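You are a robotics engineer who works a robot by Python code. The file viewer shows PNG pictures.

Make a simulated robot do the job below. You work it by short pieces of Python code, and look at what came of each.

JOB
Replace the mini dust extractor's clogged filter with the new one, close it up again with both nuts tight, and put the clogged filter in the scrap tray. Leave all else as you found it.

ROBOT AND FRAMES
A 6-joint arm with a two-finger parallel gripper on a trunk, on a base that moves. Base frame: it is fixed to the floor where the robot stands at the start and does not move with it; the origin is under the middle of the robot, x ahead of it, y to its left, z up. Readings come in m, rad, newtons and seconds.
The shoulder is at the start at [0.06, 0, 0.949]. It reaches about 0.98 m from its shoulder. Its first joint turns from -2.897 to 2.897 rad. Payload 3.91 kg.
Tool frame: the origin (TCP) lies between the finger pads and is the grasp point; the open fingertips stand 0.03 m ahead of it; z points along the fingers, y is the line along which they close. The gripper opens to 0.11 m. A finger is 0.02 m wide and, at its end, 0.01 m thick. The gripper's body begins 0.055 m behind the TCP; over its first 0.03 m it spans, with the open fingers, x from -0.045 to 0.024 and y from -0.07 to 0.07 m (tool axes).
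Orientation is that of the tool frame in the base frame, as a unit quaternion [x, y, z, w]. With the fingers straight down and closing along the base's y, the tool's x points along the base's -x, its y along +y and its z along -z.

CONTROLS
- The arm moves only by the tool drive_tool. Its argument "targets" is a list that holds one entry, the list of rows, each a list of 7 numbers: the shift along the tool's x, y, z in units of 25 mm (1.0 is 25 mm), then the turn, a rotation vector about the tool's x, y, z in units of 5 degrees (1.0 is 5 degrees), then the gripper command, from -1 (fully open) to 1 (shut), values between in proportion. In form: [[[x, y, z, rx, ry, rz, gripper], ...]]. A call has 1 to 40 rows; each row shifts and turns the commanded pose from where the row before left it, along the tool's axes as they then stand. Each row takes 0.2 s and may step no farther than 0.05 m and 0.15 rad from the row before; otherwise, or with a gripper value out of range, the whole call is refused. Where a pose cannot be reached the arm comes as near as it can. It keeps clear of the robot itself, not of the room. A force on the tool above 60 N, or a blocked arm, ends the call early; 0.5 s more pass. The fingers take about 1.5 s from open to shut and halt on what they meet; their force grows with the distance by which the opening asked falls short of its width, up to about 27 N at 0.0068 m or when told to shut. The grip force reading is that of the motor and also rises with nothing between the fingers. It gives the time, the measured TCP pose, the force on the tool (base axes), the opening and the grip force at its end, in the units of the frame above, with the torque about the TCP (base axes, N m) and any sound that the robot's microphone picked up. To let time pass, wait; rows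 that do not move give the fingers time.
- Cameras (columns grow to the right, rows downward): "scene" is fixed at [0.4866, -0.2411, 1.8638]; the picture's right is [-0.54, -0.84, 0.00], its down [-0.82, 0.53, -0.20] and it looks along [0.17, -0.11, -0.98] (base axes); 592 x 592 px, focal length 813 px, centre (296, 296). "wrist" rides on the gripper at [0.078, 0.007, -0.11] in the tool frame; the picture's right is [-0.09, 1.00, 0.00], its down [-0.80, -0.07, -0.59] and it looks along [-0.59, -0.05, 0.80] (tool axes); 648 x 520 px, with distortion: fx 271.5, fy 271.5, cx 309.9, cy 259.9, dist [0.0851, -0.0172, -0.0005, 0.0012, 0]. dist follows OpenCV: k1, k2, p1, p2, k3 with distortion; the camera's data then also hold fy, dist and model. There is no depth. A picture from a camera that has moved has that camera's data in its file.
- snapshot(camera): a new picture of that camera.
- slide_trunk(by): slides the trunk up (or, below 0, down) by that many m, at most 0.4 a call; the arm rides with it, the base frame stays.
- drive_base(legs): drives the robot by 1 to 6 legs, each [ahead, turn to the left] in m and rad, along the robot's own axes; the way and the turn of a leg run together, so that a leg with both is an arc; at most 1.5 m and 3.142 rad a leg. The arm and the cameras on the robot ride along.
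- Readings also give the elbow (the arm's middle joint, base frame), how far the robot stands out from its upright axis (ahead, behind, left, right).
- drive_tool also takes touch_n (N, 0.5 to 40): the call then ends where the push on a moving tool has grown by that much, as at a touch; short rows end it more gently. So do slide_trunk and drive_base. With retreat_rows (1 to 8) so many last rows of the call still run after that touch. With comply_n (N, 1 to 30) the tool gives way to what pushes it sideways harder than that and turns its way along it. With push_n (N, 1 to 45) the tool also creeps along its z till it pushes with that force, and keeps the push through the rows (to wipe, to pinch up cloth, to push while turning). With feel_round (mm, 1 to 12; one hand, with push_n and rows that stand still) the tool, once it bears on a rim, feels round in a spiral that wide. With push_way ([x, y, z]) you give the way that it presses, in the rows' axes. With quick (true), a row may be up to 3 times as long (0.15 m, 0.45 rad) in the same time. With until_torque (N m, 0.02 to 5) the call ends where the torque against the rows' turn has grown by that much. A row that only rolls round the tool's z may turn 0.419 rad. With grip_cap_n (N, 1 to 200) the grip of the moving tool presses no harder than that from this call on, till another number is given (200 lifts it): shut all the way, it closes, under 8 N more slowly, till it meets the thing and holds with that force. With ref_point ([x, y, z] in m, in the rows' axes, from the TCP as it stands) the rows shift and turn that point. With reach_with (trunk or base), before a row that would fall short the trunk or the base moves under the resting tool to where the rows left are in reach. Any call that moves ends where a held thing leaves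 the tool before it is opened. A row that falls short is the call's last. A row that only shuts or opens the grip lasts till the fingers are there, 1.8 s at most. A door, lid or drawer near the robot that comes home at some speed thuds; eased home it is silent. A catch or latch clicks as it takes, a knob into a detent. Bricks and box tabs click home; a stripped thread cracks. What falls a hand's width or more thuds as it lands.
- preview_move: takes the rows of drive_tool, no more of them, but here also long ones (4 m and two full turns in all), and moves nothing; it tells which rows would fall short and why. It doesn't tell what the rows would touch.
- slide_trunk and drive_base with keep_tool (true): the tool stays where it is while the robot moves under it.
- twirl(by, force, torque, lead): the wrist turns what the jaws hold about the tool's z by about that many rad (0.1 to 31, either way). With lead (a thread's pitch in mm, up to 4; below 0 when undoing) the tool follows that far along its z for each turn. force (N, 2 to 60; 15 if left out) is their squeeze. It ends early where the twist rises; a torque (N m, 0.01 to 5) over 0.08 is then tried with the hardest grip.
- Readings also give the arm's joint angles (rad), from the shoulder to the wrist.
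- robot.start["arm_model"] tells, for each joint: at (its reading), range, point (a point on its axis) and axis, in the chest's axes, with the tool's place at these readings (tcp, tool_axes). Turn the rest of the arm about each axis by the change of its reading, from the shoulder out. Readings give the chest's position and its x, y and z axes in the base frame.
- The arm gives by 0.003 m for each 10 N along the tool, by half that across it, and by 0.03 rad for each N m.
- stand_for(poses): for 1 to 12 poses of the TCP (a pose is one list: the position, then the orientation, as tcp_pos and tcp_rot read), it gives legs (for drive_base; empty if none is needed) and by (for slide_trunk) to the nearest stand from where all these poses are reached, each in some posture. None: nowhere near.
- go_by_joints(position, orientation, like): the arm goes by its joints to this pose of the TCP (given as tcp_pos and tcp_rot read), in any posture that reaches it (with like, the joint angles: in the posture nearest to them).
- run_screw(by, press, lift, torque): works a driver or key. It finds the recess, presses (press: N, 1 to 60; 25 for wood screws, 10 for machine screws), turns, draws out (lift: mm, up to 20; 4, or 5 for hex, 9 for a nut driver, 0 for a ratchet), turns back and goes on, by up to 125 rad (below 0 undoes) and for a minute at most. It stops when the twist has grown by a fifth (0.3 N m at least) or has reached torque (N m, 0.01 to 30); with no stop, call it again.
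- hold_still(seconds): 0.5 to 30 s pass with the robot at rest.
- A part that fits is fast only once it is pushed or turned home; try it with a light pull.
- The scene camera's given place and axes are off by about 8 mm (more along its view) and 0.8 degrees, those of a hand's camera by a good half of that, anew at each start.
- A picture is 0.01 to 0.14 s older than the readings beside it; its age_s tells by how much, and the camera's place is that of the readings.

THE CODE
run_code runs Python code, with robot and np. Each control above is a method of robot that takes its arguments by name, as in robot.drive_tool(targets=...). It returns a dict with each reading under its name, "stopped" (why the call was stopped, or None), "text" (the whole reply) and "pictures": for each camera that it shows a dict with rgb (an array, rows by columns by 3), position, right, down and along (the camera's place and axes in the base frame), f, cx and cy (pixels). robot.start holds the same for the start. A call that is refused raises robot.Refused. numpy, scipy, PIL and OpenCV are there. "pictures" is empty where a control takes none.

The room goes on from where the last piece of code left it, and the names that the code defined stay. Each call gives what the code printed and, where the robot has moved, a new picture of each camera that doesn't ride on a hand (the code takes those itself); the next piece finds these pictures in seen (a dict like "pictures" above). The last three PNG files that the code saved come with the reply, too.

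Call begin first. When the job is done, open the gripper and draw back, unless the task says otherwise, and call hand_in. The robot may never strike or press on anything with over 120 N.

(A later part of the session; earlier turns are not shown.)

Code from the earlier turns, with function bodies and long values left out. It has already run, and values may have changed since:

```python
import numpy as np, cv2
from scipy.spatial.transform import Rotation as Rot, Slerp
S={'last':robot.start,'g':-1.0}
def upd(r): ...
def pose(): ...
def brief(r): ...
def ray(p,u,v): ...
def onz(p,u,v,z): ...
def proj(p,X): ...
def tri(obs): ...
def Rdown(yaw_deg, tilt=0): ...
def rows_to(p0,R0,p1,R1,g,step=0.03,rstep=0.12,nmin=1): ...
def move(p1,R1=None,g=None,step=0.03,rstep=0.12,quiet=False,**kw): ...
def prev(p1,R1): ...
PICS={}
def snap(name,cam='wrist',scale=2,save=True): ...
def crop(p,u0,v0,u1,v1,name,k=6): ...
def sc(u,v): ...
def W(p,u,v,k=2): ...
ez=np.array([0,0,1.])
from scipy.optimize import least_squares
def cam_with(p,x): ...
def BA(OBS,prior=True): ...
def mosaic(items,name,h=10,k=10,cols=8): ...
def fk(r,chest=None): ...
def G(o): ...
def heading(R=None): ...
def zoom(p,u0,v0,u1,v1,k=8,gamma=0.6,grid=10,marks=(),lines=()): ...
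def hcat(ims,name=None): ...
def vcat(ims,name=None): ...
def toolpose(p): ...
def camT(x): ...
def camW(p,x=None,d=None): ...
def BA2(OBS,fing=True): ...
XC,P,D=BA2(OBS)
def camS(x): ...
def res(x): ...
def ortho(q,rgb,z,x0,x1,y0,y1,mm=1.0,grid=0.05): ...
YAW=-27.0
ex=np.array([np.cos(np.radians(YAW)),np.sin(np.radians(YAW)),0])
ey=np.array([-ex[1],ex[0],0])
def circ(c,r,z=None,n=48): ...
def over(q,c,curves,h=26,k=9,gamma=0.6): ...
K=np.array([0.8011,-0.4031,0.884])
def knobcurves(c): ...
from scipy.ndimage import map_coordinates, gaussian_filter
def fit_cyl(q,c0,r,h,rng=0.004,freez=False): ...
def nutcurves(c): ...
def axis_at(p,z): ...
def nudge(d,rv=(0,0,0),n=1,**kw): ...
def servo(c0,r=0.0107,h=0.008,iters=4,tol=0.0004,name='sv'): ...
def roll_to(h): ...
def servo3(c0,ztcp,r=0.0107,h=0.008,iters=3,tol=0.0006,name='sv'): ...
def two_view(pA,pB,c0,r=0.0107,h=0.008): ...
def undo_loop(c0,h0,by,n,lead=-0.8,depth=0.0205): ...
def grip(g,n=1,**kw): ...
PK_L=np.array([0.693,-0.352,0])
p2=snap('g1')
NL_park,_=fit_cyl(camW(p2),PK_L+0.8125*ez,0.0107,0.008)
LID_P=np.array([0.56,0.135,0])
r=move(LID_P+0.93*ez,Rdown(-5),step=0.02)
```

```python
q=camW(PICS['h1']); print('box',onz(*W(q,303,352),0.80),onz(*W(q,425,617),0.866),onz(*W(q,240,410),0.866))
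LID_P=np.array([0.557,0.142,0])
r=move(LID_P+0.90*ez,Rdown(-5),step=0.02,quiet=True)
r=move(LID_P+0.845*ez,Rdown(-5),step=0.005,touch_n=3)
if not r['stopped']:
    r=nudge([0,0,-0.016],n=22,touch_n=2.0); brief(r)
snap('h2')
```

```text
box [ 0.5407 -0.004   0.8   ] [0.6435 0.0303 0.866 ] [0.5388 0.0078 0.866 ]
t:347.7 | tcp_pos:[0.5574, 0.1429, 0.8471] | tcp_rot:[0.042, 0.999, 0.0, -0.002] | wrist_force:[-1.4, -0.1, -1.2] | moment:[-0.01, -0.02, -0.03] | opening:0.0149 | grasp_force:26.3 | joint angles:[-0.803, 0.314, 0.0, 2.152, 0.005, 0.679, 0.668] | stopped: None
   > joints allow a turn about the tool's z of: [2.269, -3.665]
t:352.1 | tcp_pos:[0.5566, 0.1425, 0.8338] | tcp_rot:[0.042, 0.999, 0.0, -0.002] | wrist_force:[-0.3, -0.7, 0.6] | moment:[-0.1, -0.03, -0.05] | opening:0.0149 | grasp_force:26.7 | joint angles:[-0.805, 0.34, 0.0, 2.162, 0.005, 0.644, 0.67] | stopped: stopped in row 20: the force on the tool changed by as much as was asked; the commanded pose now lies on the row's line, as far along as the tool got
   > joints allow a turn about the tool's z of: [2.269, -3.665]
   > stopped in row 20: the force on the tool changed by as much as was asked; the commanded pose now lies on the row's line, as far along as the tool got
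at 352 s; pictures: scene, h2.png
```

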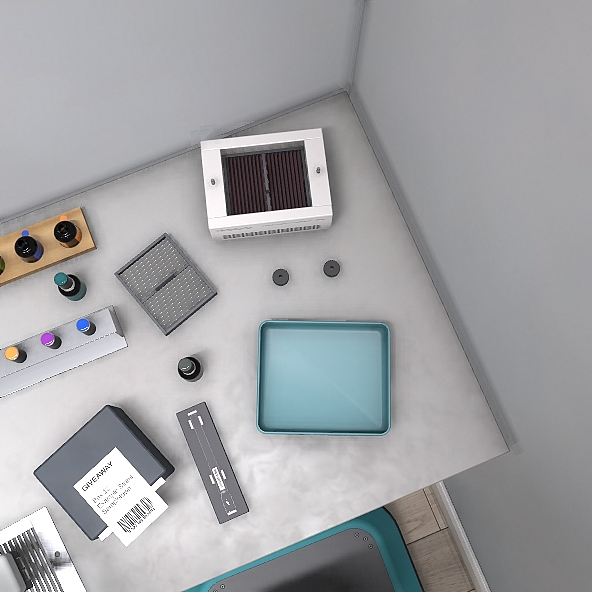

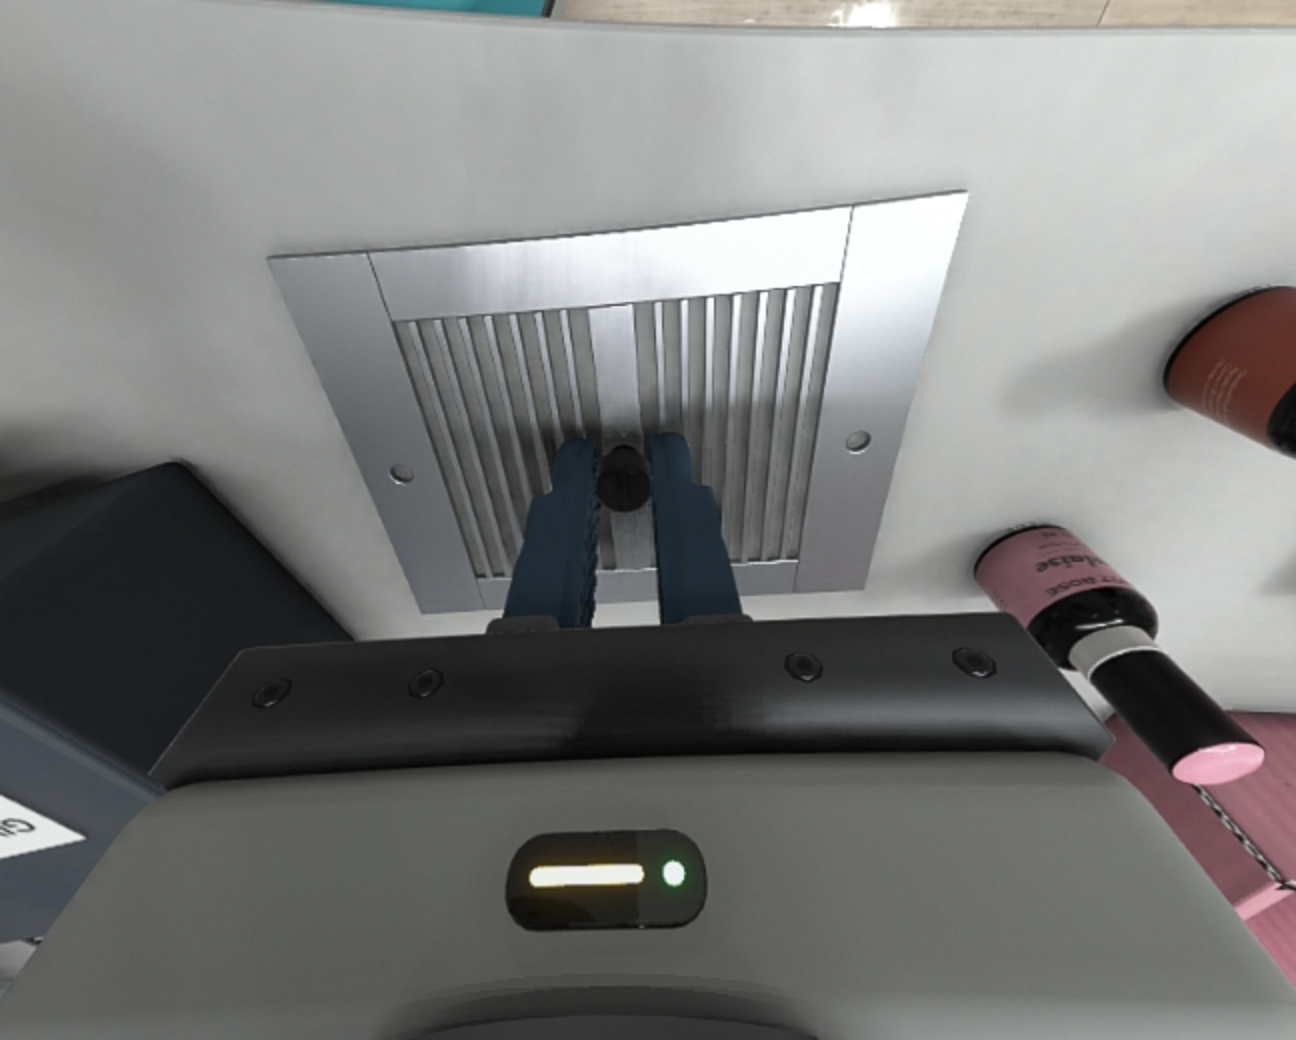

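```python
LID_TCP=toolpose(PICS['h2']); print(LID_TCP[0],heading(LID_TCP[1]))
r=grip(G(0.036),2); brief(r)
snap('h3',save=False)
r=nudge([0,0,0.03],n=3); snap('h4',save=False)
move(LID_P+1.0*ez,quiet=True)
C=np.array([0.8012,-0.4033,0])
move(C-0.05*ex+1.0*ez,Rdown(YAW),quiet=True)
move(C+0.015*ex+0.93*ez,Rdown(YAW),quiet=True); snap('i1')
move(C-0.01*ex+0.03*ey+0.93*ez,Rdown(-117),quiet=True); snap('i2')
move(C-0.01*ex+0.0*ey+0.93*ez,Rdown(45),quiet=True); snap('i3')
```

```text
[0.5564 0.1428 0.8338] -4.88200365461395
t:352.9 | tcp_pos:[0.5562, 0.1403, 0.8342] | tcp_rot:[0.042, 0.999, 0.0, -0.002] | wrist_force:[-0.5, 1.0, 0.5] | moment:[0.0, 0.01, 0.01] | opening:0.0359 | grasp_force:0.0 | joint angles:[-0.803, 0.339, 0.0, 2.164, 0.005, 0.642, 0.668] | stopped: None
   > mean force: [0.01, 0.07, 0.13]
   > joints allow a turn about the tool's z of: [2.269, -3.665]
at 369 s; pictures: scene, i1.png, i2.png, i3.png
```

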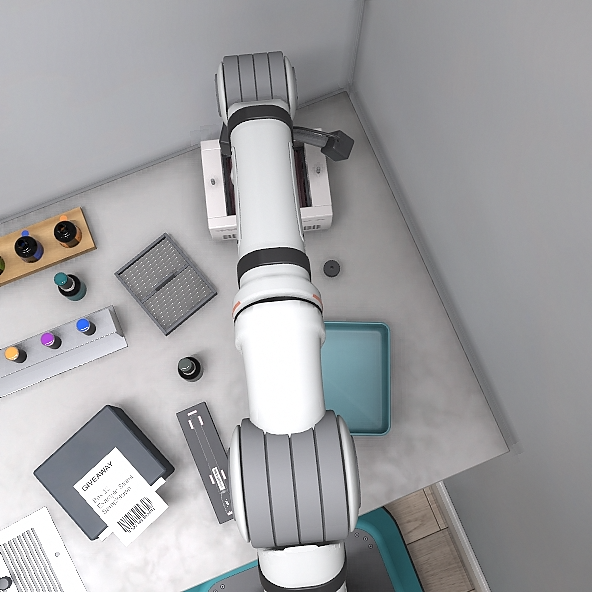

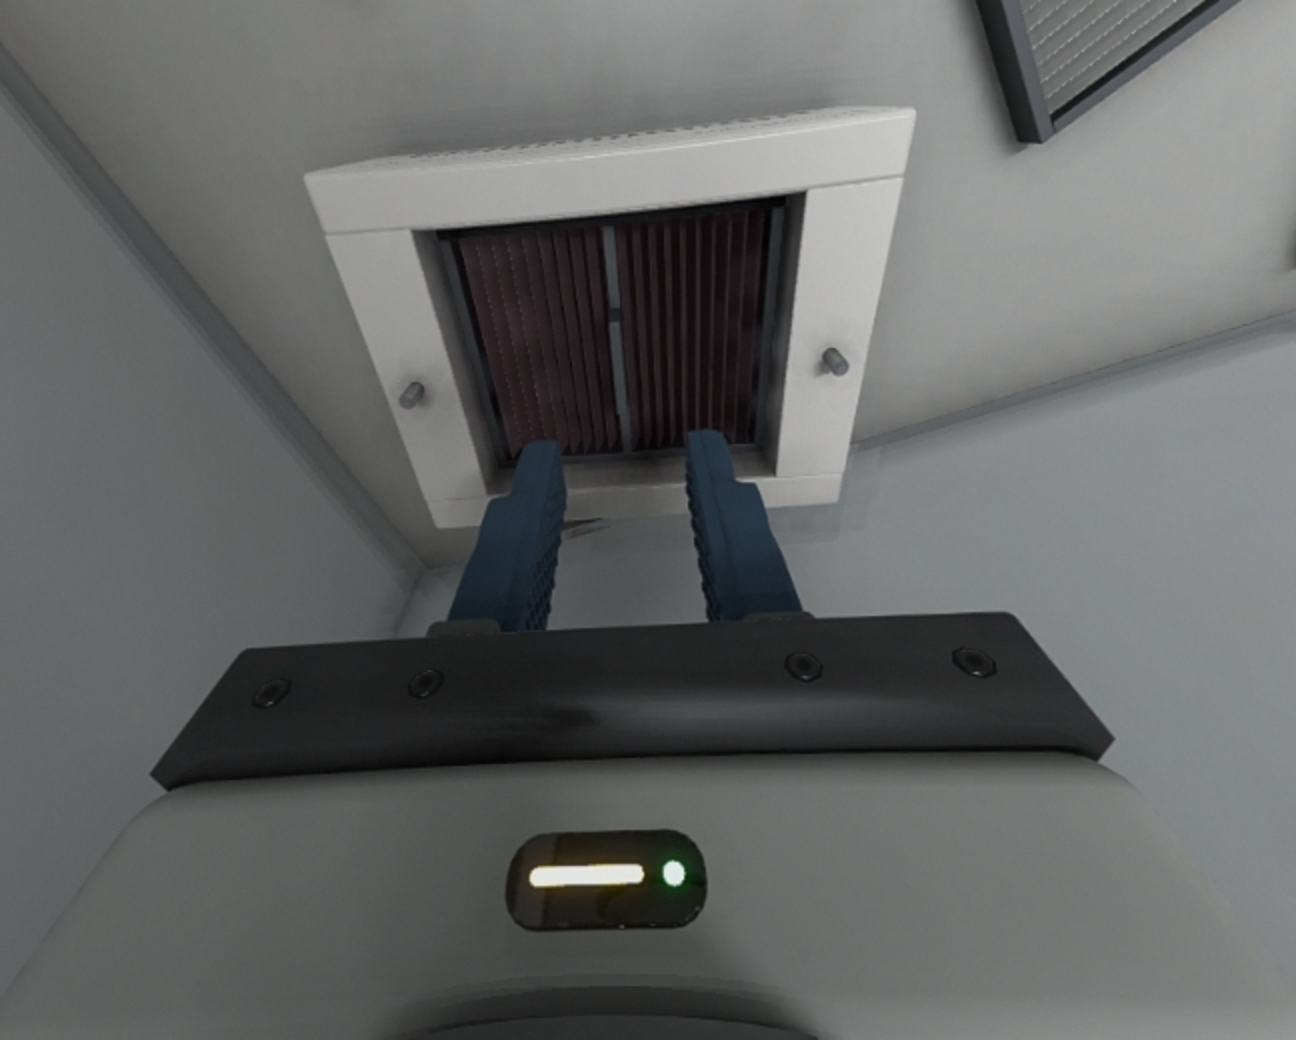

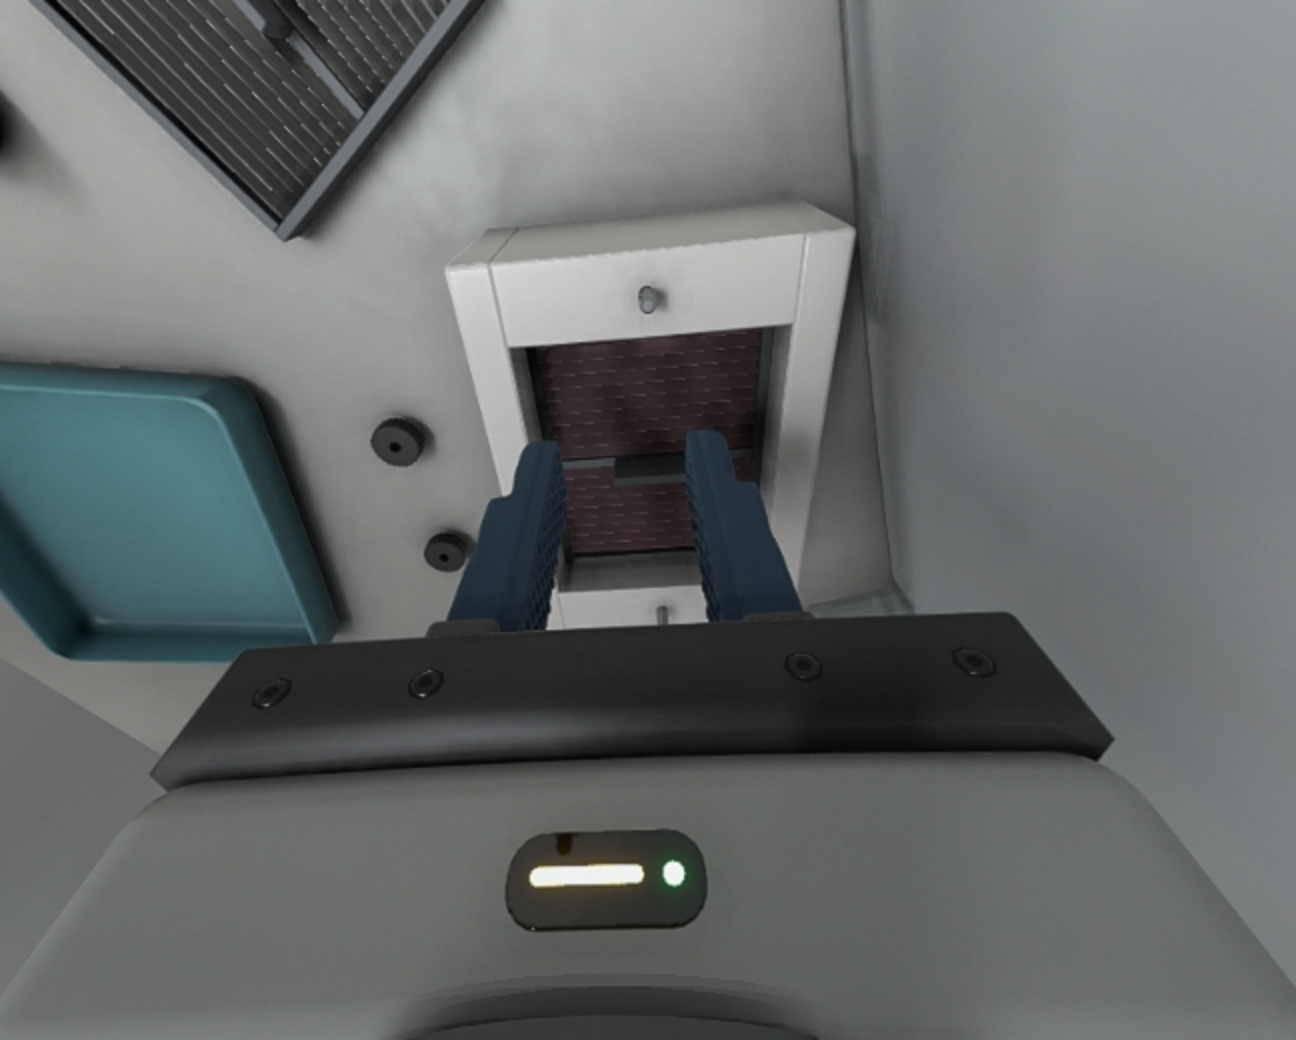

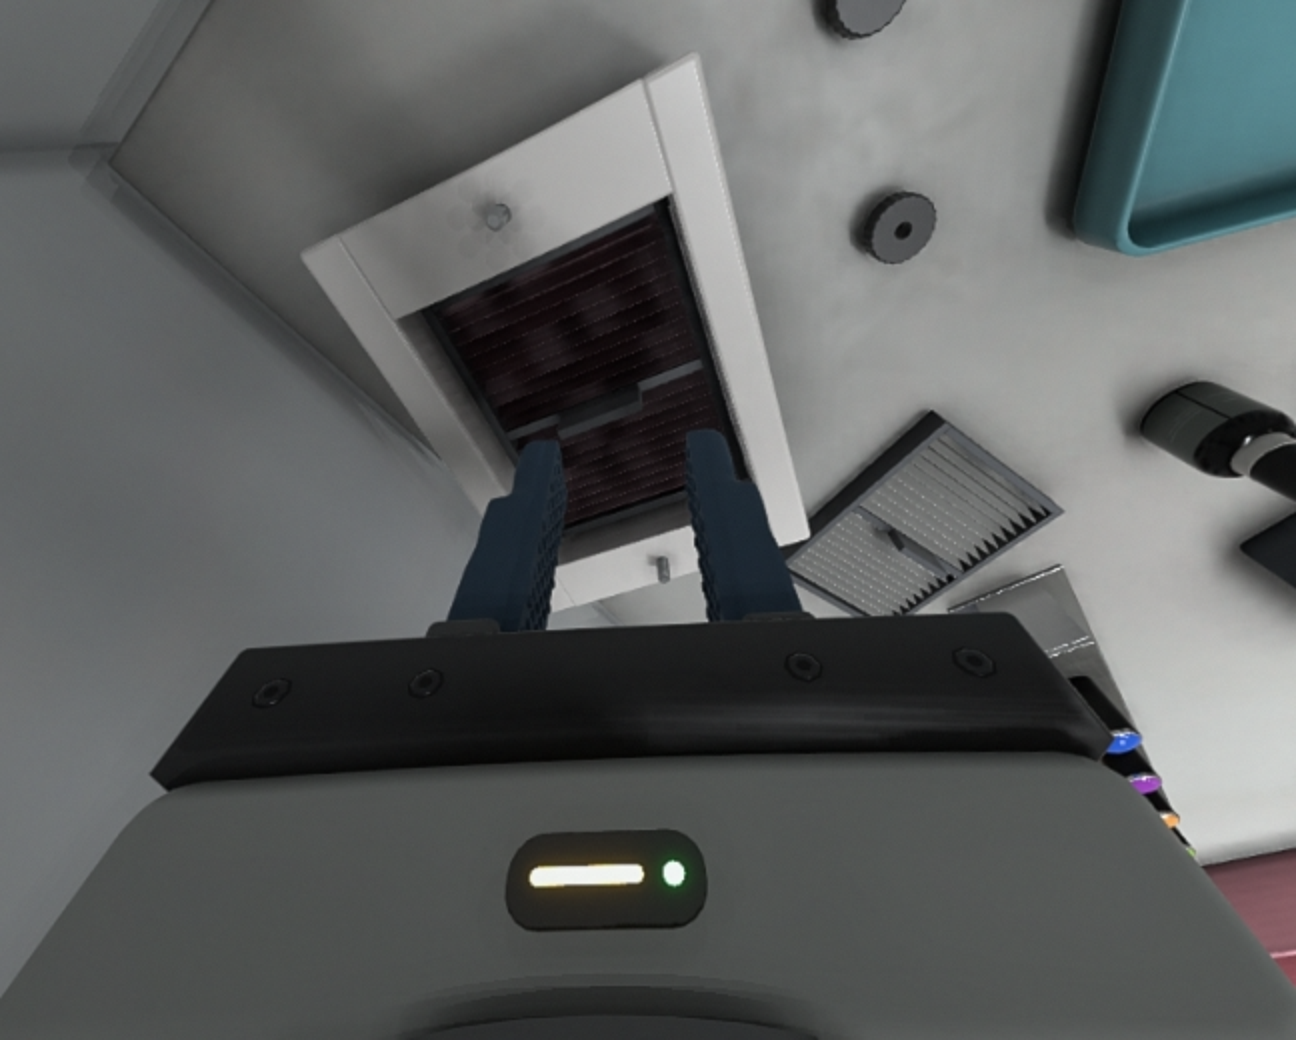

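```python
zoom(PICS['i1'],140,45,470,275,5,gamma=0.45).save('z1.png')
hcat([zoom(PICS['i2'],240,130,420,320,5,gamma=0.45),zoom(PICS['i3'],185,85,385,305,5,gamma=0.45)],'z2')
vcat([zoom(PICS['g1'],440,170,648,300,7),zoom(PICS['c3'],290,30,350,170,5)],'z3')
```

```text
at 369 s; pictures: z1.png, z2.png, z3.png
```

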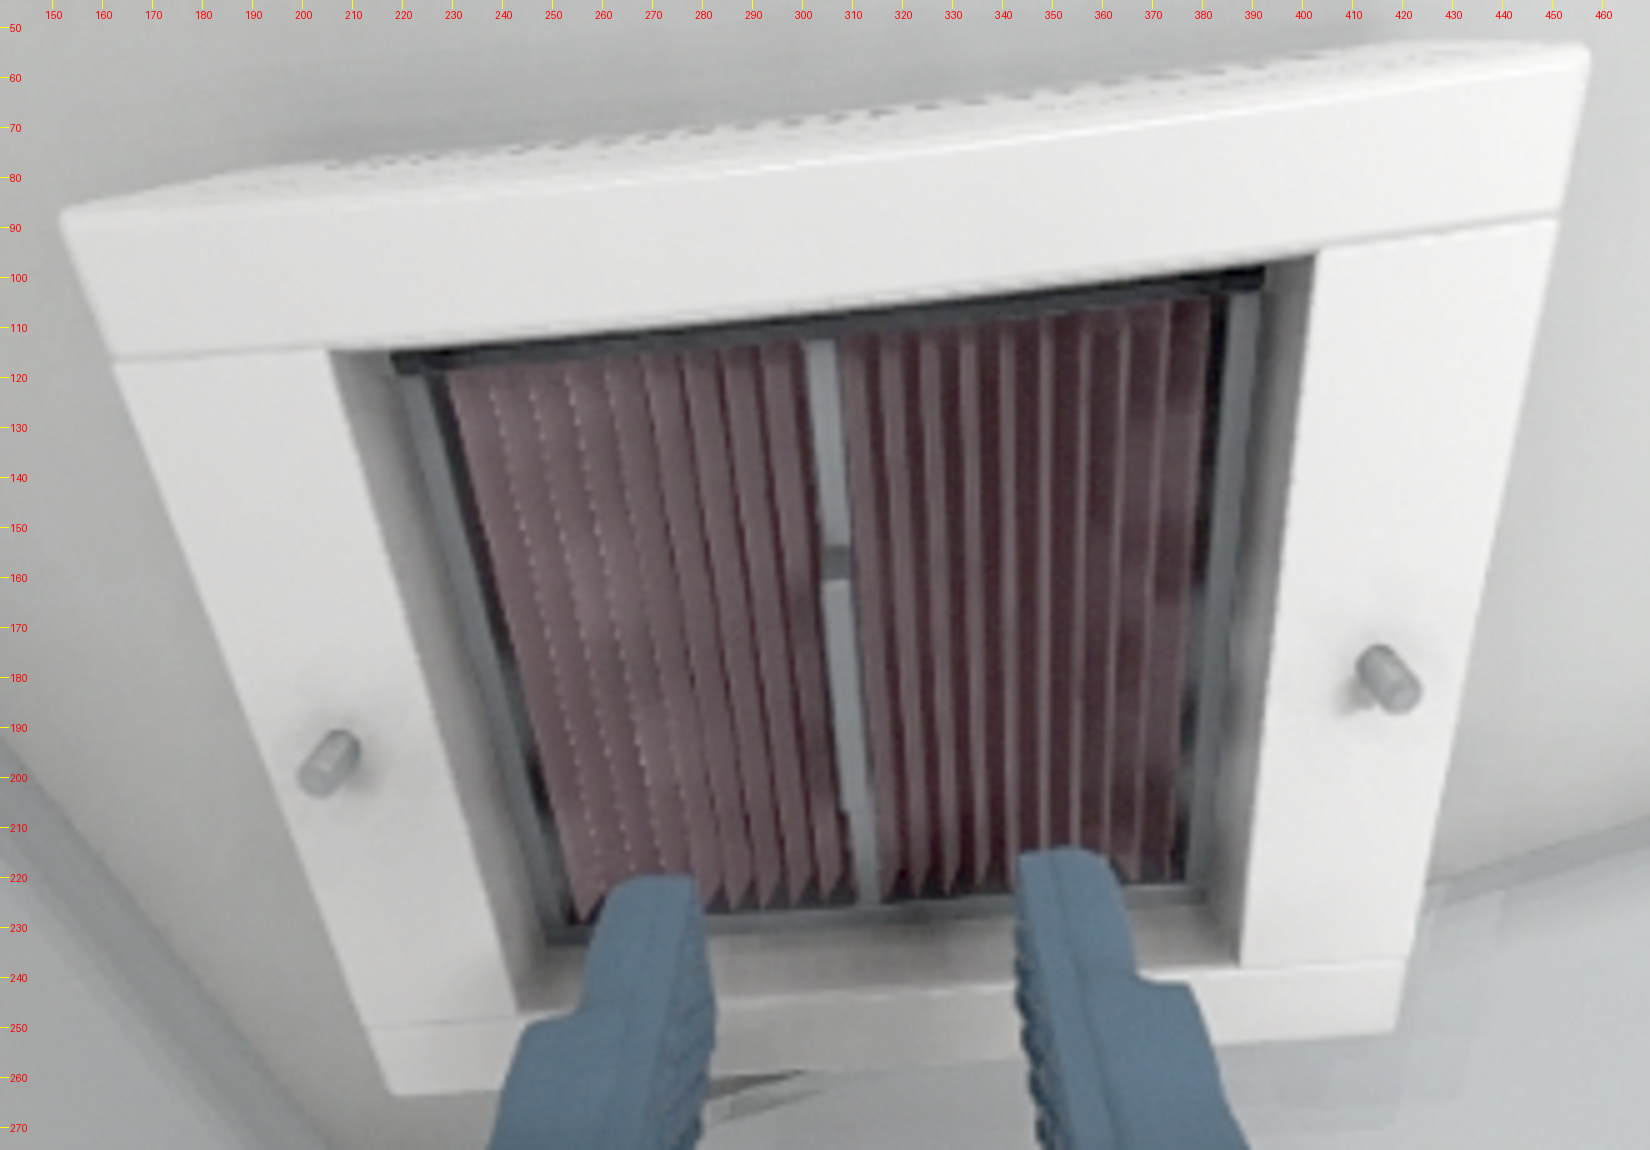

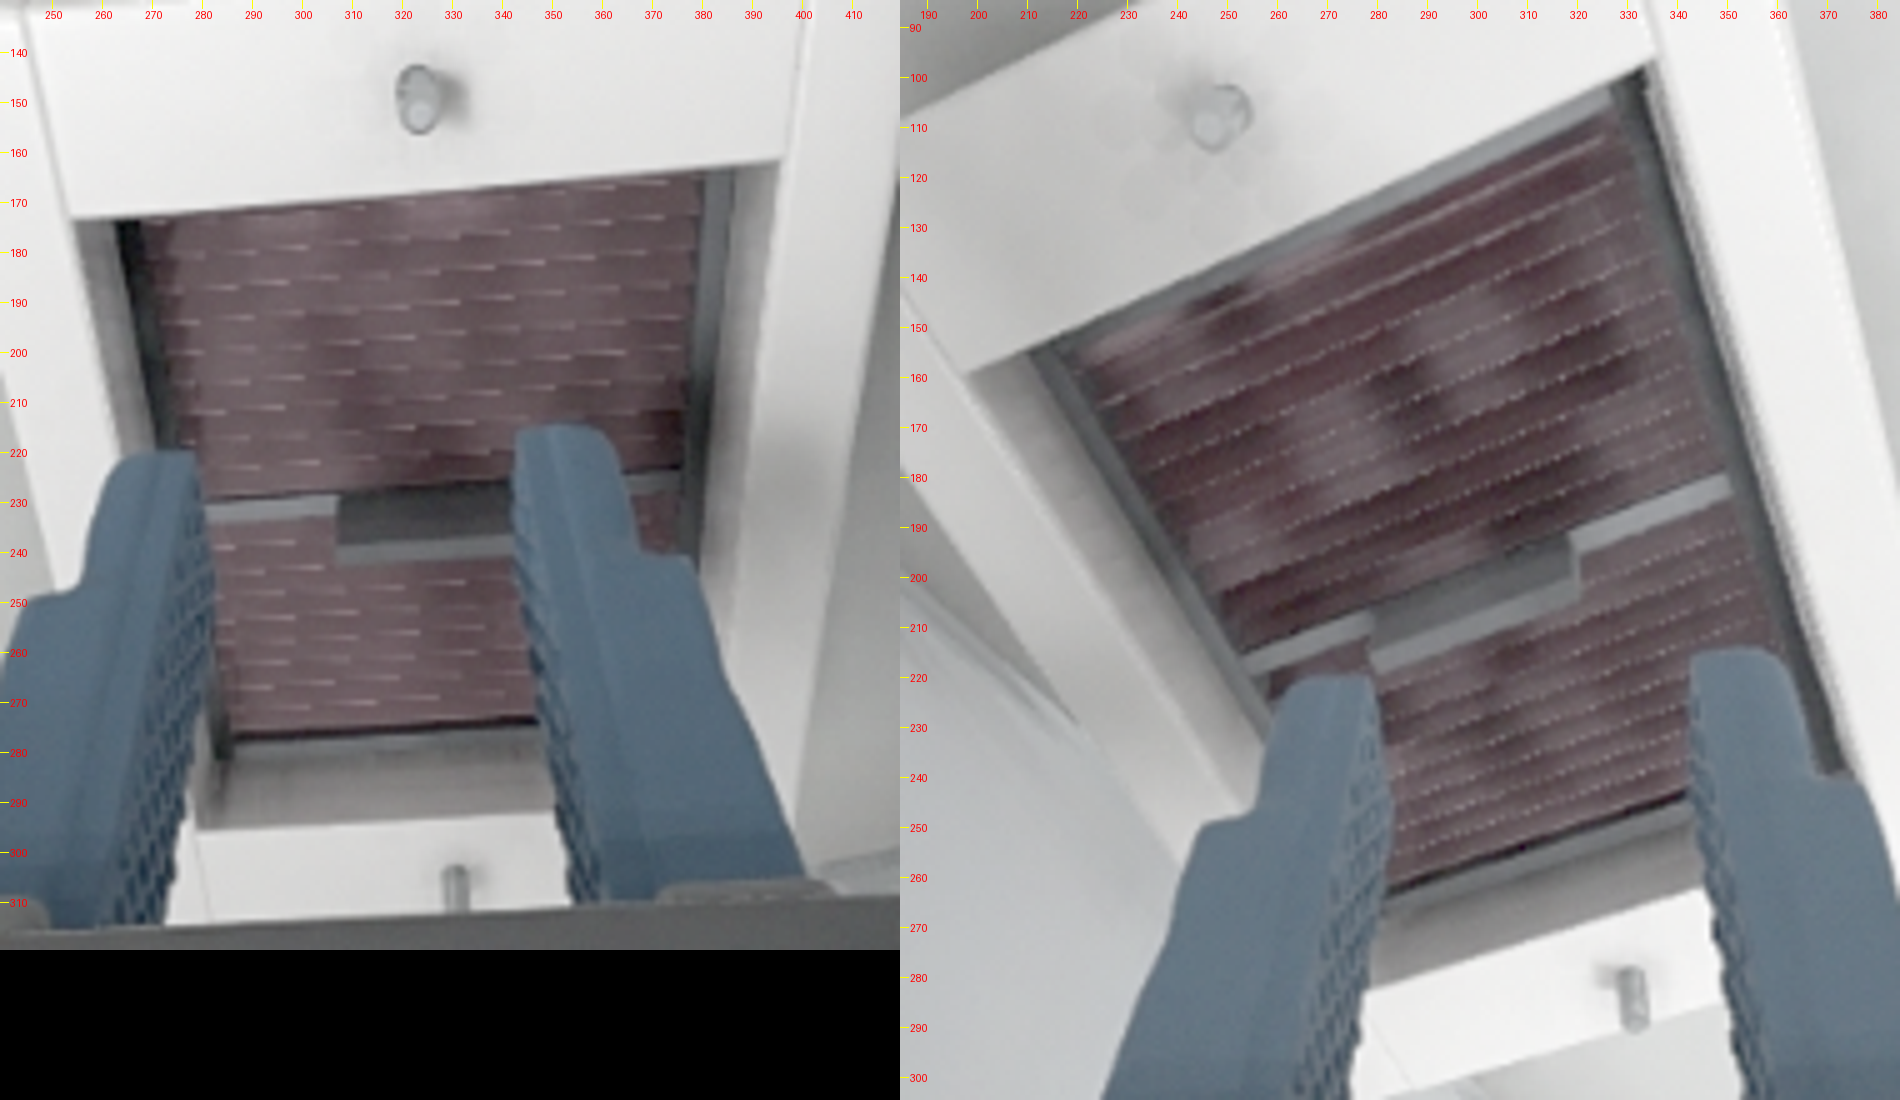

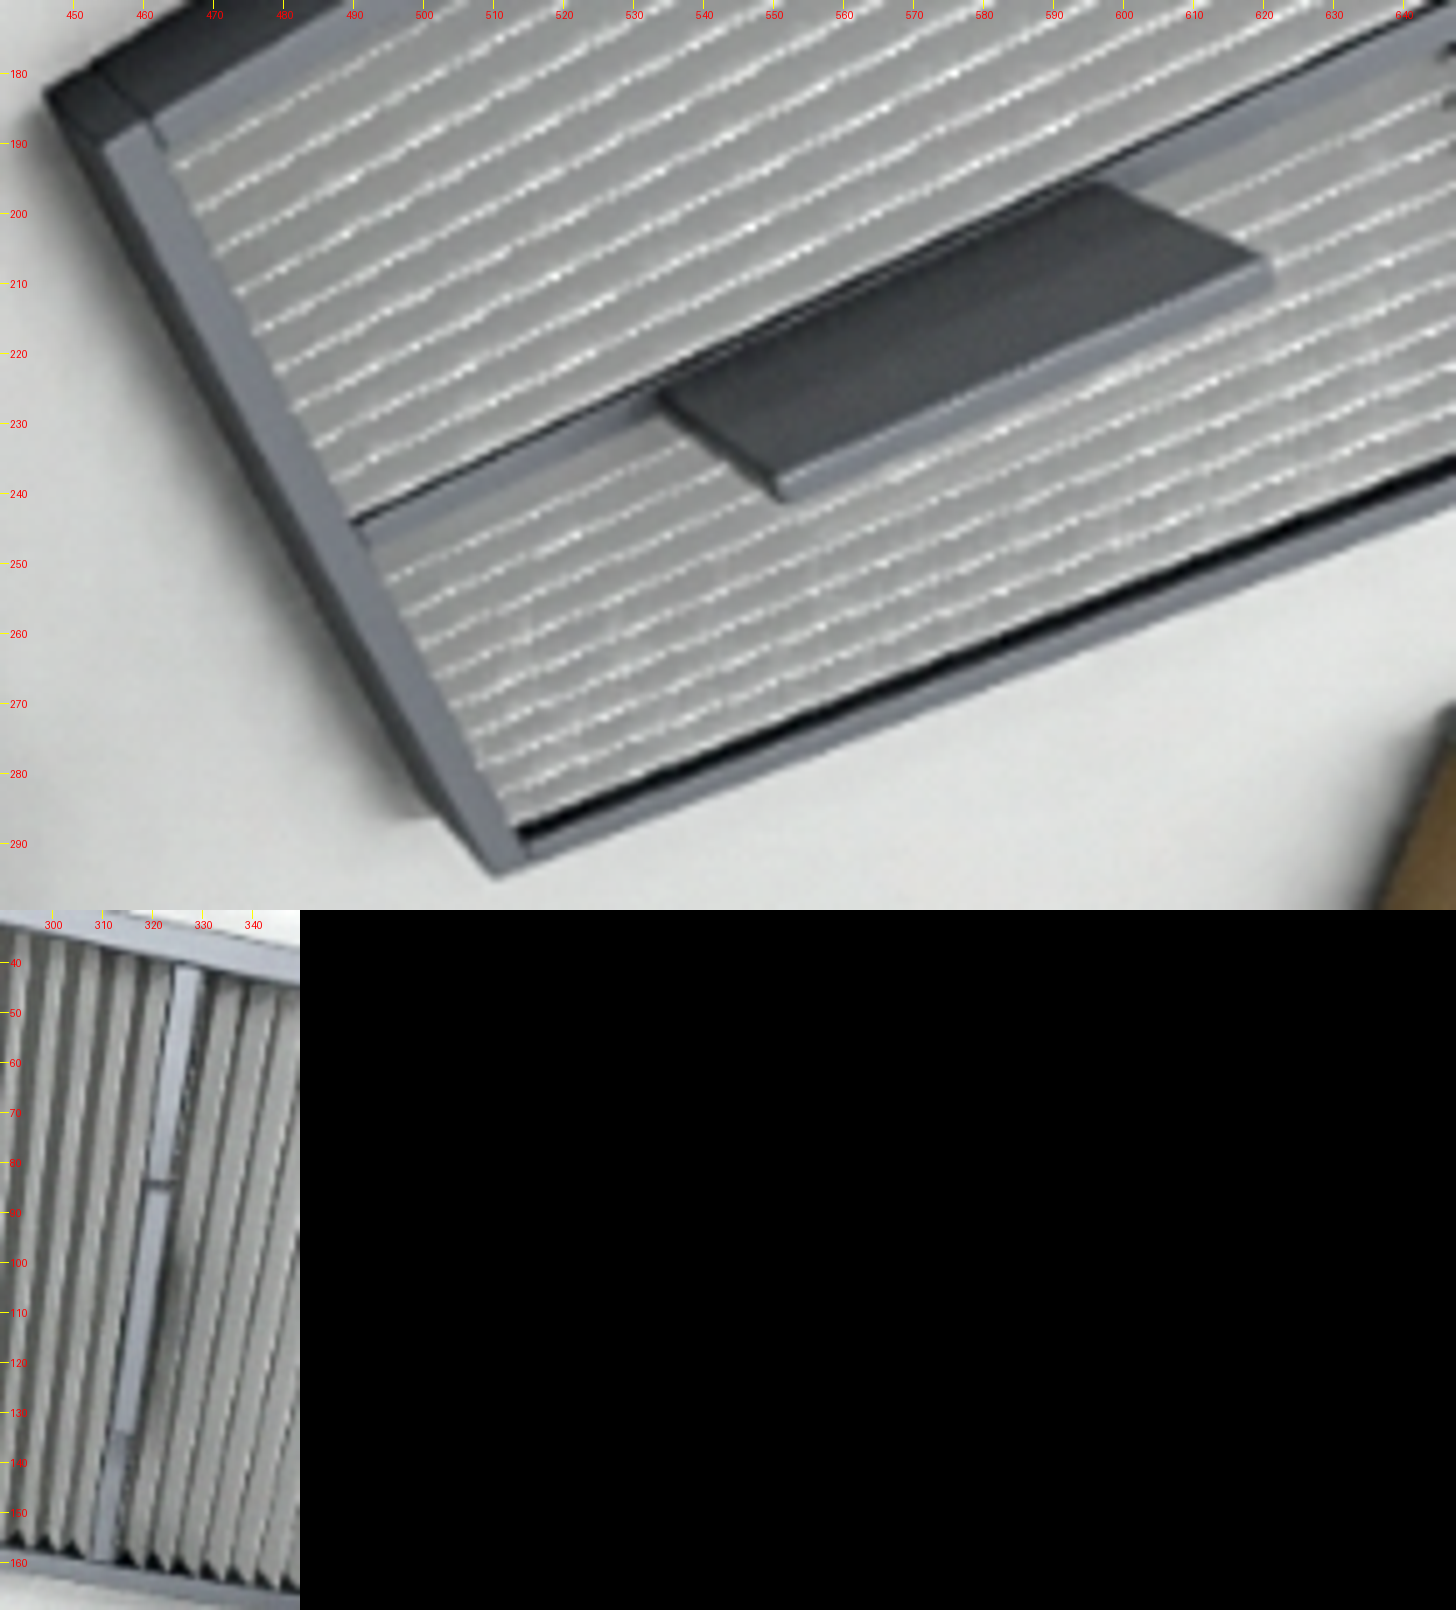

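```python
def BA3(O,fixed={}):
    names=sorted({k for o in O.values() for k in o if k not in fixed and sum(k in oo for oo in O.values())>1}); ims=list(O); n=len(names); m=len(ims)
    X0=[tri([(camW(PICS[i]),)+tuple(o[nm]) for i,o in O.items() if nm in o])[0] for nm in names]
    def res(x):
        out=[]; Pt=dict(zip(names,x[:3*n].reshape(n,3))); Pt.update(fixed); D=x[3*n:].reshape(m,6)
        for k,i in enumerate(ims):
            q=camW(PICS[i],XC,D[k]); o={a:b for a,b in O[i].items() if a in Pt}
            out+=list(((proj(q,[Pt[a] for a in o])-np.array(list(o.values())))/0.4).ravel())
        return np.r_[out,(D/([0.0007]*3+[0.0015]*3)).ravel()]
    s=least_squares(res,np.r_[np.ravel(X0),np.zeros(6*m)],loss='soft_l1',f_scale=2,x_scale=0.001)
    print('rms',np.sqrt(np.mean((s.fun[:-6*m]*.4)**2)),'max',np.abs(s.fun[:-6*m]*.4).max())
    for i,d in zip(ims,s.x[3*n:].reshape(m,6)): PICS[i]['d']=d; print(i,d)
    return dict(zip(names,s.x[:3*n].reshape(n,3)))
O={'i1':dict(pFR=(205.5,114.7),pFL=(402.5,94.8),pBL=(387.5,237.5),pBR=(242.8,247.5),tR=(203,200.3),tL=(419.8,183.5),tabF=(306.5,160.5),tabFb=(306.5,153.7),tabB=(310.6,207),F2=(520.3,71.3)),
'i2':dict(pFL=(253.7,173.3),pBL=(395.3,161.5),pFR=(278.8,295.3),tL=(323.7,152.7),tabF=(307,240.7),tabFb=(306.7,230.5),F1=(142,120)),
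'i3':dict(pFR=(335.5,96.3),pBR=(197.5,159.5),tR=(246.5,110.5),tL=(331.5,289.5),tabF=(320,202),tabFb=(319,192.5),tabB=(279.5,217),F1=(472,210),F0=(532,255.5)),
'g1':dict(nA=(550.7,239),nB=(620.7,208),F1=(454,190.5),F2=(510.5,295)),
'c3':dict(nA=(314.3,134),nB=(321,85),F3=(403.7,48.2),F1=(248.7,153.7),F2=(367.7,173.2),F0=(249.2,15.7))}
H=BA3(O,{k:P[k] for k in('F1','F2','F3')})
for k,v in H.items(): print(k,v,'  local',np.array([(v-C)@ex,(v-C)@ey])*1000)
print(np.linalg.norm(P['F1']-P['F2']),np.linalg.norm(P['F3']-P['F2']),np.linalg.norm(H['F0']-P['F1']),np.linalg.norm(H['F0']-P['F3']))
```

```text
rms 0.201872735640679 max 0.6412800578896167
i1 [-0.0009  0.0006 -0.0002  0.0003  0.0007  0.    ]
i2 [ 0.0001  0.0006 -0.0003 -0.0002  0.0001 -0.0002]
i3 [-0.0003 -0.      0.0002 -0.0005 -0.0002 -0.0001]
g1 [-0.0001  0.0003 -0.0003  0.0003  0.0005  0.0003]
c3 [ 0.0002 -0.0004 -0.0006  0.     -0.0003  0.0004]
F0 [ 0.7106 -0.1855  0.8128]   local [-179.5792  152.9061]
nA [ 0.7706 -0.2372  0.8274]   local [-102.7027  134.0702]
nB [ 0.7664 -0.2064  0.8276]   local [-120.3481  159.6411]
pBL [ 0.8652 -0.3744  0.8647]   local [43.8723 54.7833]
pBR [ 0.8151 -0.4715  0.8658]   local [ 43.3332 -54.429 ]
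pFL [ 0.7855 -0.334   0.8641]   local [-45.4291  54.5742]
pFR [ 0.7362 -0.4308  0.8641]   local [-45.4532 -54.0525]
tL [ 0.8314 -0.3432  0.877 ]   local [-0.4166 67.294 ]
tR [ 0.7704 -0.4627  0.8764]   local [ -0.492  -66.9236]
tabB [ 0.8145 -0.4101  0.8632]   local [14.8945  0.0033]
tabF [ 0.7869 -0.3958  0.8626]   local [-16.1079   0.168 ]
tabFb [ 0.7868 -0.3962  0.8468]   local [-16.0529  -0.1878]
0.10661942132685884 0.08627448274007936 0.08664186320494202 0.10644025086298693
at 369 s; pictures: none, as the robot has not moved
```

```python
def rect_segs(a,b,z,sign,sides='FBLR'):
    # a half-size along local x, b along local y; sign +1: brighter outside, -1: brighter inside, 0: either
    d={'F':((-a,-b,z),(-a,b,z),(-1,0,0)),'B':((a,-b,z),(a,b,z),(1,0,0)),'L':((-a,b,z),(a,b,z),(0,1,0)),'R':((-a,-b,z),(a,-b,z),(0,-1,0))}
    return [d[s]+(sign,) for s in sides]
def place(x,pts): return Rot.from_euler('ZYX',[x[3],x[4],x[5]]).apply(np.atleast_2d(np.array(pts,float)))+x[:3]
def hand_mask(opening):
    m=np.zeros((520,648),'uint8'); q=camT(XC)
    for s in(-1,1):
        for (z0,z1,t) in((0.031,0.012,0.011),(0.014,-0.056,0.019)):
            pts=[(x,s*(opening/2+y),z) for x in(-.0115,.0115) for y in(-0.001,t) for z in(z0,z1)]
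            cv2.fillConvexPoly(m,cv2.convexHull(proj(q,pts).astype('int32')),1)
    cv2.fillPoly(m,[np.array([(70,388),(120,320),(190,308),(505,300),(560,368),(648,480),(648,520),(0,520),(0,490)],'int32')],1)
    return cv2.dilate(m,np.ones((5,5),'uint8'))
def edge_fit(q,segs,x0,free=(0,1,3),mask=None,rngs=(6,4,2.5,2),n=40,thr=0.02,prior=None):
    g=np.log(gaussian_filter(q['rgb'].astype(float).mean(2),0.7)+15); x=np.array(x0,float)
    t=np.linspace(0.04,0.96,n)[:,None]
    L=np.vstack([np.array(a)*(1-t)+np.array(b)*t for a,b,nn,s in segs]); Nn=np.vstack([np.tile(nn,(n,1)) for a,b,nn,s in segs]).astype(float)
    Tn=np.vstack([np.tile((np.array(b)-a)/np.linalg.norm(np.array(b)-a),(n,1)) for a,b,nn,s in segs]); sg=np.repeat([s[3] for s in segs],n); idx=np.repeat(np.arange(len(segs)),n)
    for rng in rngs:
        U=proj(q,place(x,L)); T=proj(q,place(x,L+1e-4*Tn))-U; N=np.stack([T[:,1],-T[:,0]],1); N/=np.linalg.norm(N,axis=1)[:,None]
        N*=np.sign(((proj(q,place(x,L+1e-4*Nn))-U)*N).sum(1))[:,None]
        ts=np.arange(-rng,rng+.01,0.1); X=U[:,None]+ts[None,:,None]*N[:,None]
        f=lambda Y: map_coordinates(g,[Y[...,1],Y[...,0]],order=3,prefilter=False,mode='nearest')
        Gd=f(X+0.6*N[:,None])-f(X-0.6*N[:,None]); Gd=np.where(sg[:,None]==0,np.abs(Gd),Gd*sg[:,None])
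        k=Gd.argmax(1); ok=(Gd.max(1)>thr)&(k>0)&(k<len(ts)-1)&(U[:,0]>4)&(U[:,0]<g.shape[1]-5)&(U[:,1]>4)&(U[:,1]<g.shape[0]-5)
        if mask is not None: ok&=mask[np.clip(U[:,1].astype(int),0,mask.shape[0]-1),np.clip(U[:,0].astype(int),0,mask.shape[1]-1)]==0
        E=U+ts[k][:,None]*N
        def res(d):
            y=x.copy(); y[list(free)]=d; r=((proj(q,place(y,L[ok]))-E[ok])*N[ok]).sum(1)
            return r if prior is None else np.r_[r,((y-x0)/prior)[list(free)]]
        s=least_squares(res,x[list(free)],loss='cauchy',f_scale=0.5,x_scale=0.001); x[list(free)]=s.x
    r=s.fun[:ok.sum()]
    info=' '.join('%d:%+.1f'%((idx[ok]==j).sum(),np.median(r[idx[ok]==j]) if (idx[ok]==j).any() else 0) for j in range(len(segs)))
    return x,info
def draw(q,items,name,box=(100,30,540,330),k=4,gamma=0.55):
    t=np.linspace(0,1,20)[:,None]; lines=[proj(q,place(x,np.array(a)*(1-t)+np.array(b)*t)) for x,segs in items for a,b,_,_ in segs]
    im=zoom(q,*box,k,gamma=gamma,lines=lines,grid=20)
    if name: im.save(name+'.png')
    return im
POCK=rect_segs(0.0445,0.0544,0,1,'FLR')
HX=np.r_[C-0.0009*ex+0.0002*ey+0.8647*ez,np.radians(YAW),0,0]
x,info=edge_fit(camW(PICS['i1']),POCK,HX,mask=hand_mask(0.036)); print(x,np.degrees(x[3]),info)
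move(C+0.93*ez,Rdown(YAW),g=G(0.022),quiet=True)
move(C-0.0006*ex+0.90*ez,Rdown(YAW),step=0.01,quiet=True)
def servo_pocket(ztcp,iters=3,tol=0.0005):
    for i in range(iters+1):
        p=snap('sv',save=False); q=camW(p); x,info=edge_fit(q,POCK,HX,free=(0,1,2,3),mask=hand_mask(S['last']['opening']),prior=np.array([1,1,0.0005,1,1,1]))
        e=x[:3]-axis_at(p,x[2]); e[2]=ztcp-toolpose(p)[0][2]; dy=np.degrees(x[3])-heading(toolpose(p)[1])
        print('  ',x[:3],info,'err mm',(e*1000).round(1),'yaw err %.2f'%dy)
        if (np.linalg.norm(e[:2])<tol and abs(e[2])<0.0015 and abs(dy)<0.3) or i==iters: break
        nudge(e*0.7,(0,0,np.radians(dy)))
    return x,p,q
x,p,q=servo_pocket(0.90)
draw(q,[(x,POCK)],'z1')
```

```text
[ 0.8008 -0.4029  0.8647 -0.4717  0.      0.    ] -27.025415571460698 40:-0.0 38:+0.1 34:+0.1
   [ 0.8008 -0.4038  0.8647] 40:+0.0 40:-0.0 35:-0.0 err mm [ 0.2 -0.8 -0.1] yaw err 0.03
   [ 0.8007 -0.4041  0.8624] 40:-0.0 40:-0.0 35:-0.0 err mm [0.3 0.3 1.7] yaw err 0.02
   [ 0.801  -0.4032  0.8646] 40:+0.0 40:+0.0 35:-0.0 err mm [-0.1  0.4 -1.6] yaw err 0.01
   [ 0.8009 -0.4028  0.8644] 40:+0.0 40:+0.0 36:+0.0 err mm [ 0.1 -1.1  0.1] yaw err 0.02
at 375 s; pictures: scene, z1.png
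```

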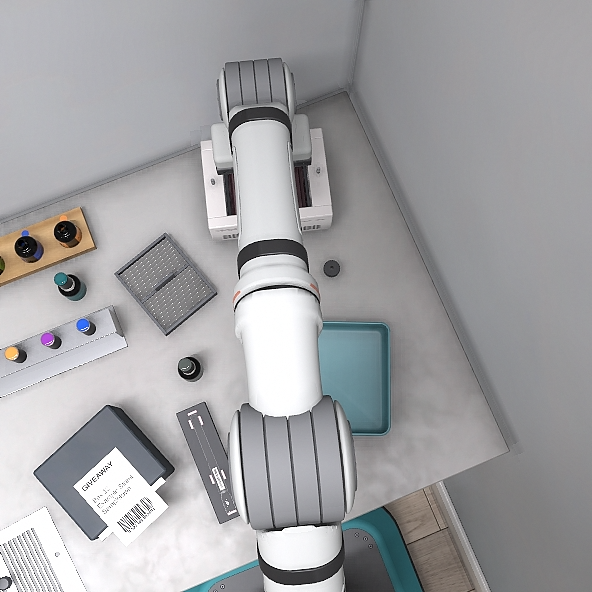

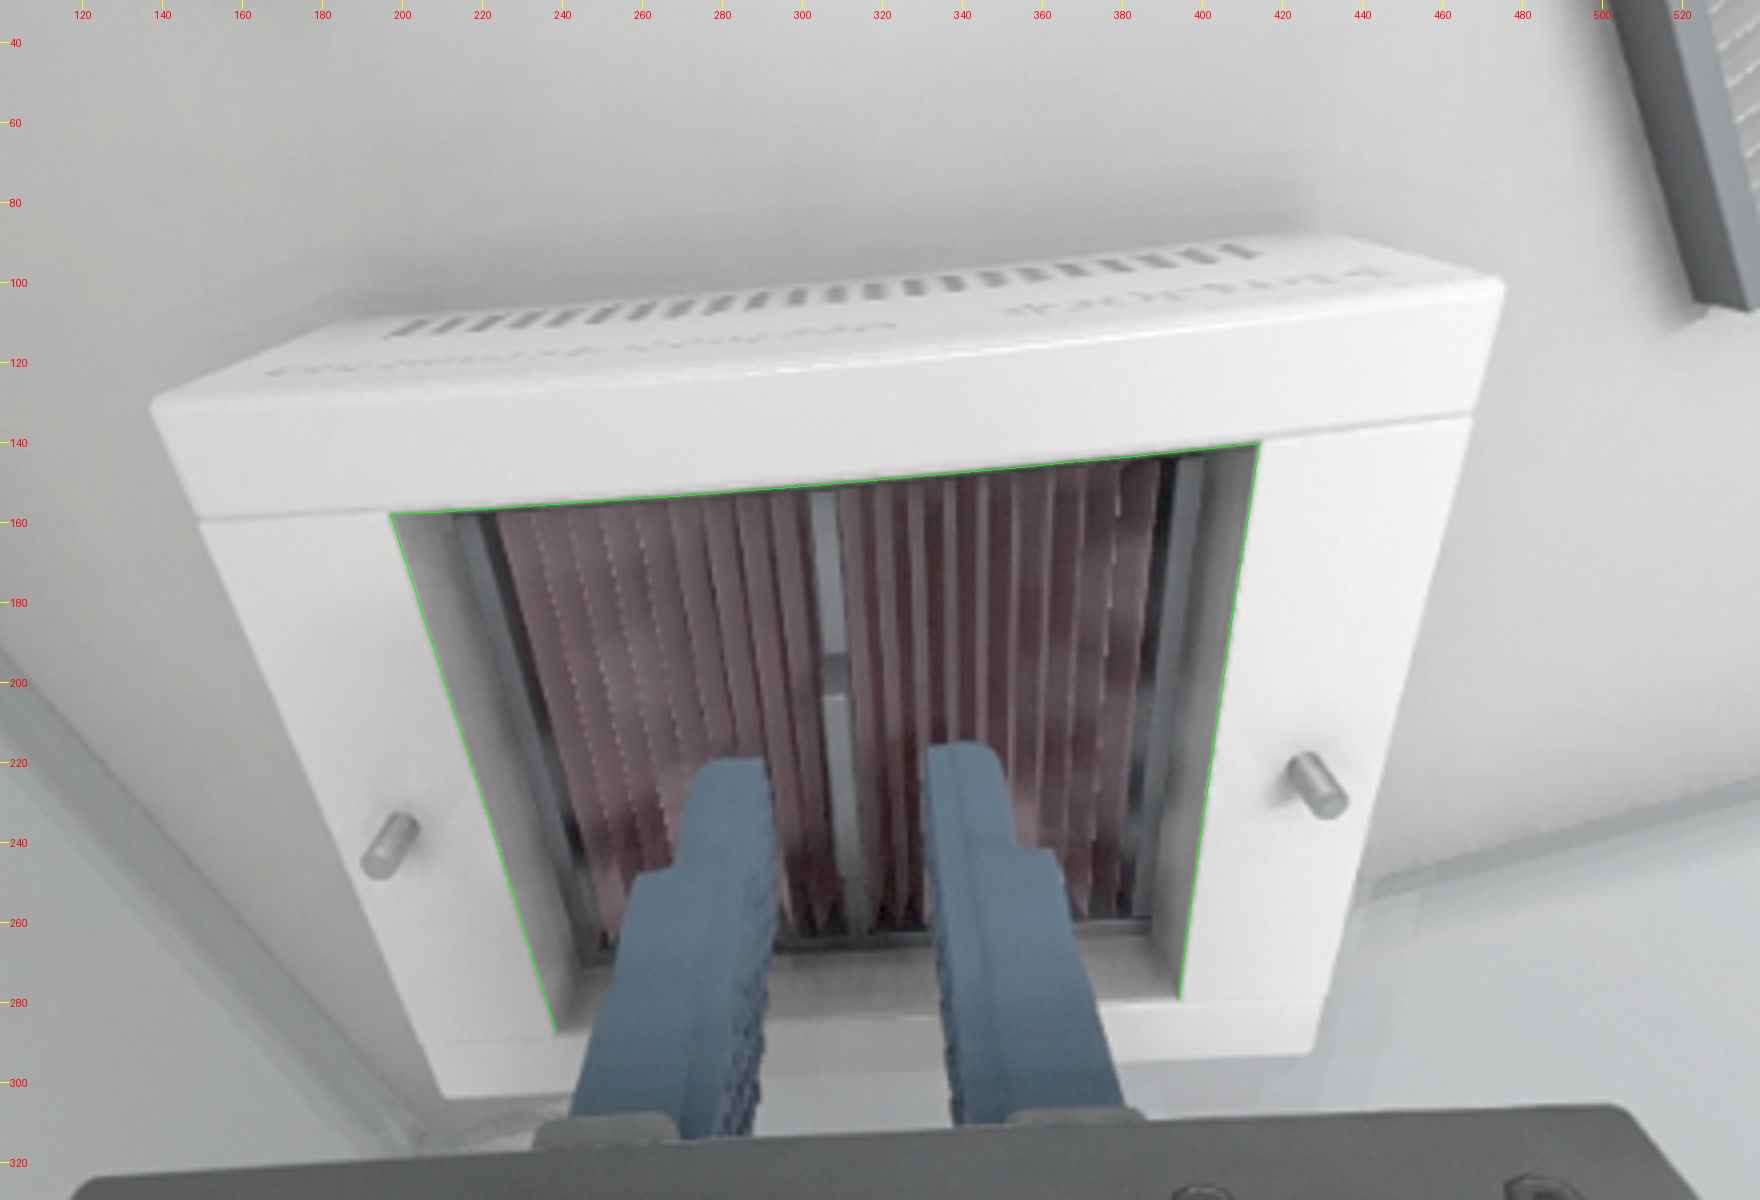

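```python
PICS['pk']=p; PKX=x.copy()
r=nudge([0,-0.0004,-0.0195],n=10,touch_n=3); brief(r)
x,p,q=servo_pocket(0.8805,iters=2,tol=0.0007)
r=grip(1.0,1,grip_cap_n=200); r=grip(1.0,3); brief(r)
snap('O0')
r=nudge([0,0,0.020],n=10,touch_n=8); brief(r)
snap('O20',save=False)
if not r['stopped']:
    r=nudge([0,0,0.014],n=7,touch_n=8); brief(r)
    snap('O34')
```

```text
t:376.9 | tcp_pos:[0.8028, -0.4038, 0.8813] | tcp_rot:[0.234, 0.972, 0.001, -0.001] | wrist_force:[-0.2, -0.3, -0.2] | moment:[-0.01, 0.0, 0.0] | opening:0.0217 | grasp_force:0.0 | joint angles:[0.269, 0.815, 0.0, 1.157, 0.002, 1.175, -0.014] | stopped: None
   > joints allow a turn about the tool's z of: [2.967, -2.967]
   [ 0.8015 -0.4032  0.8639] 40:+0.0 40:-0.0 36:+0.0 err mm [-1.1  0.  -0.6] yaw err 0.02
   [ 0.8012 -0.4032  0.8644] 40:-0.0 40:-0.0 36:+0.0 err mm [-0.5 -0.4 -0.6] yaw err 0.02
t:378.7 | tcp_pos:[0.8021, -0.4025, 0.8809] | tcp_rot:[0.234, 0.972, 0.001, -0.001] | wrist_force:[-0.2, 1.0, 0.3] | moment:[-0.02, 0.01, -0.01] | opening:0.0028 | grasp_force:26.9 | joint angles:[0.269, 0.813, 0.0, 1.161, 0.002, 1.171, -0.014] | stopped: None
   > mean force: [0.0, 0.16, 0.39]
   > joints allow a turn about the tool's z of: [2.967, -2.967]
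t:381.1 | tcp_pos:[0.8021, -0.4029, 0.9007] | tcp_rot:[0.234, 0.972, 0.001, -0.001] | wrist_force:[0.1, 0.1, 0.0] | moment:[0.01, -0.02, 0.01] | opening:0.0028 | grasp_force:26.7 | joint angles:[0.269, 0.794, 0.0, 1.141, 0.002, 1.21, -0.014] | stopped: None
   > joints allow a turn about the tool's z of: [2.967, -2.967]
t:382.9 | tcp_pos:[0.802, -0.4018, 0.9156] | tcp_rot:[0.234, 0.972, 0.001, -0.001] | wrist_force:[0.9, 0.2, -0.3] | moment:[-0.02, -0.01, 0.01] | opening:0.0028 | grasp_force:27.3 | joint angles:[0.269, 0.784, 0.0, 1.121, 0.002, 1.241, -0.014] | stopped: None
   > joints allow a turn about the tool's z of: [2.967, -2.967]
at 383 s; pictures: scene, O0.png, O34.png
```

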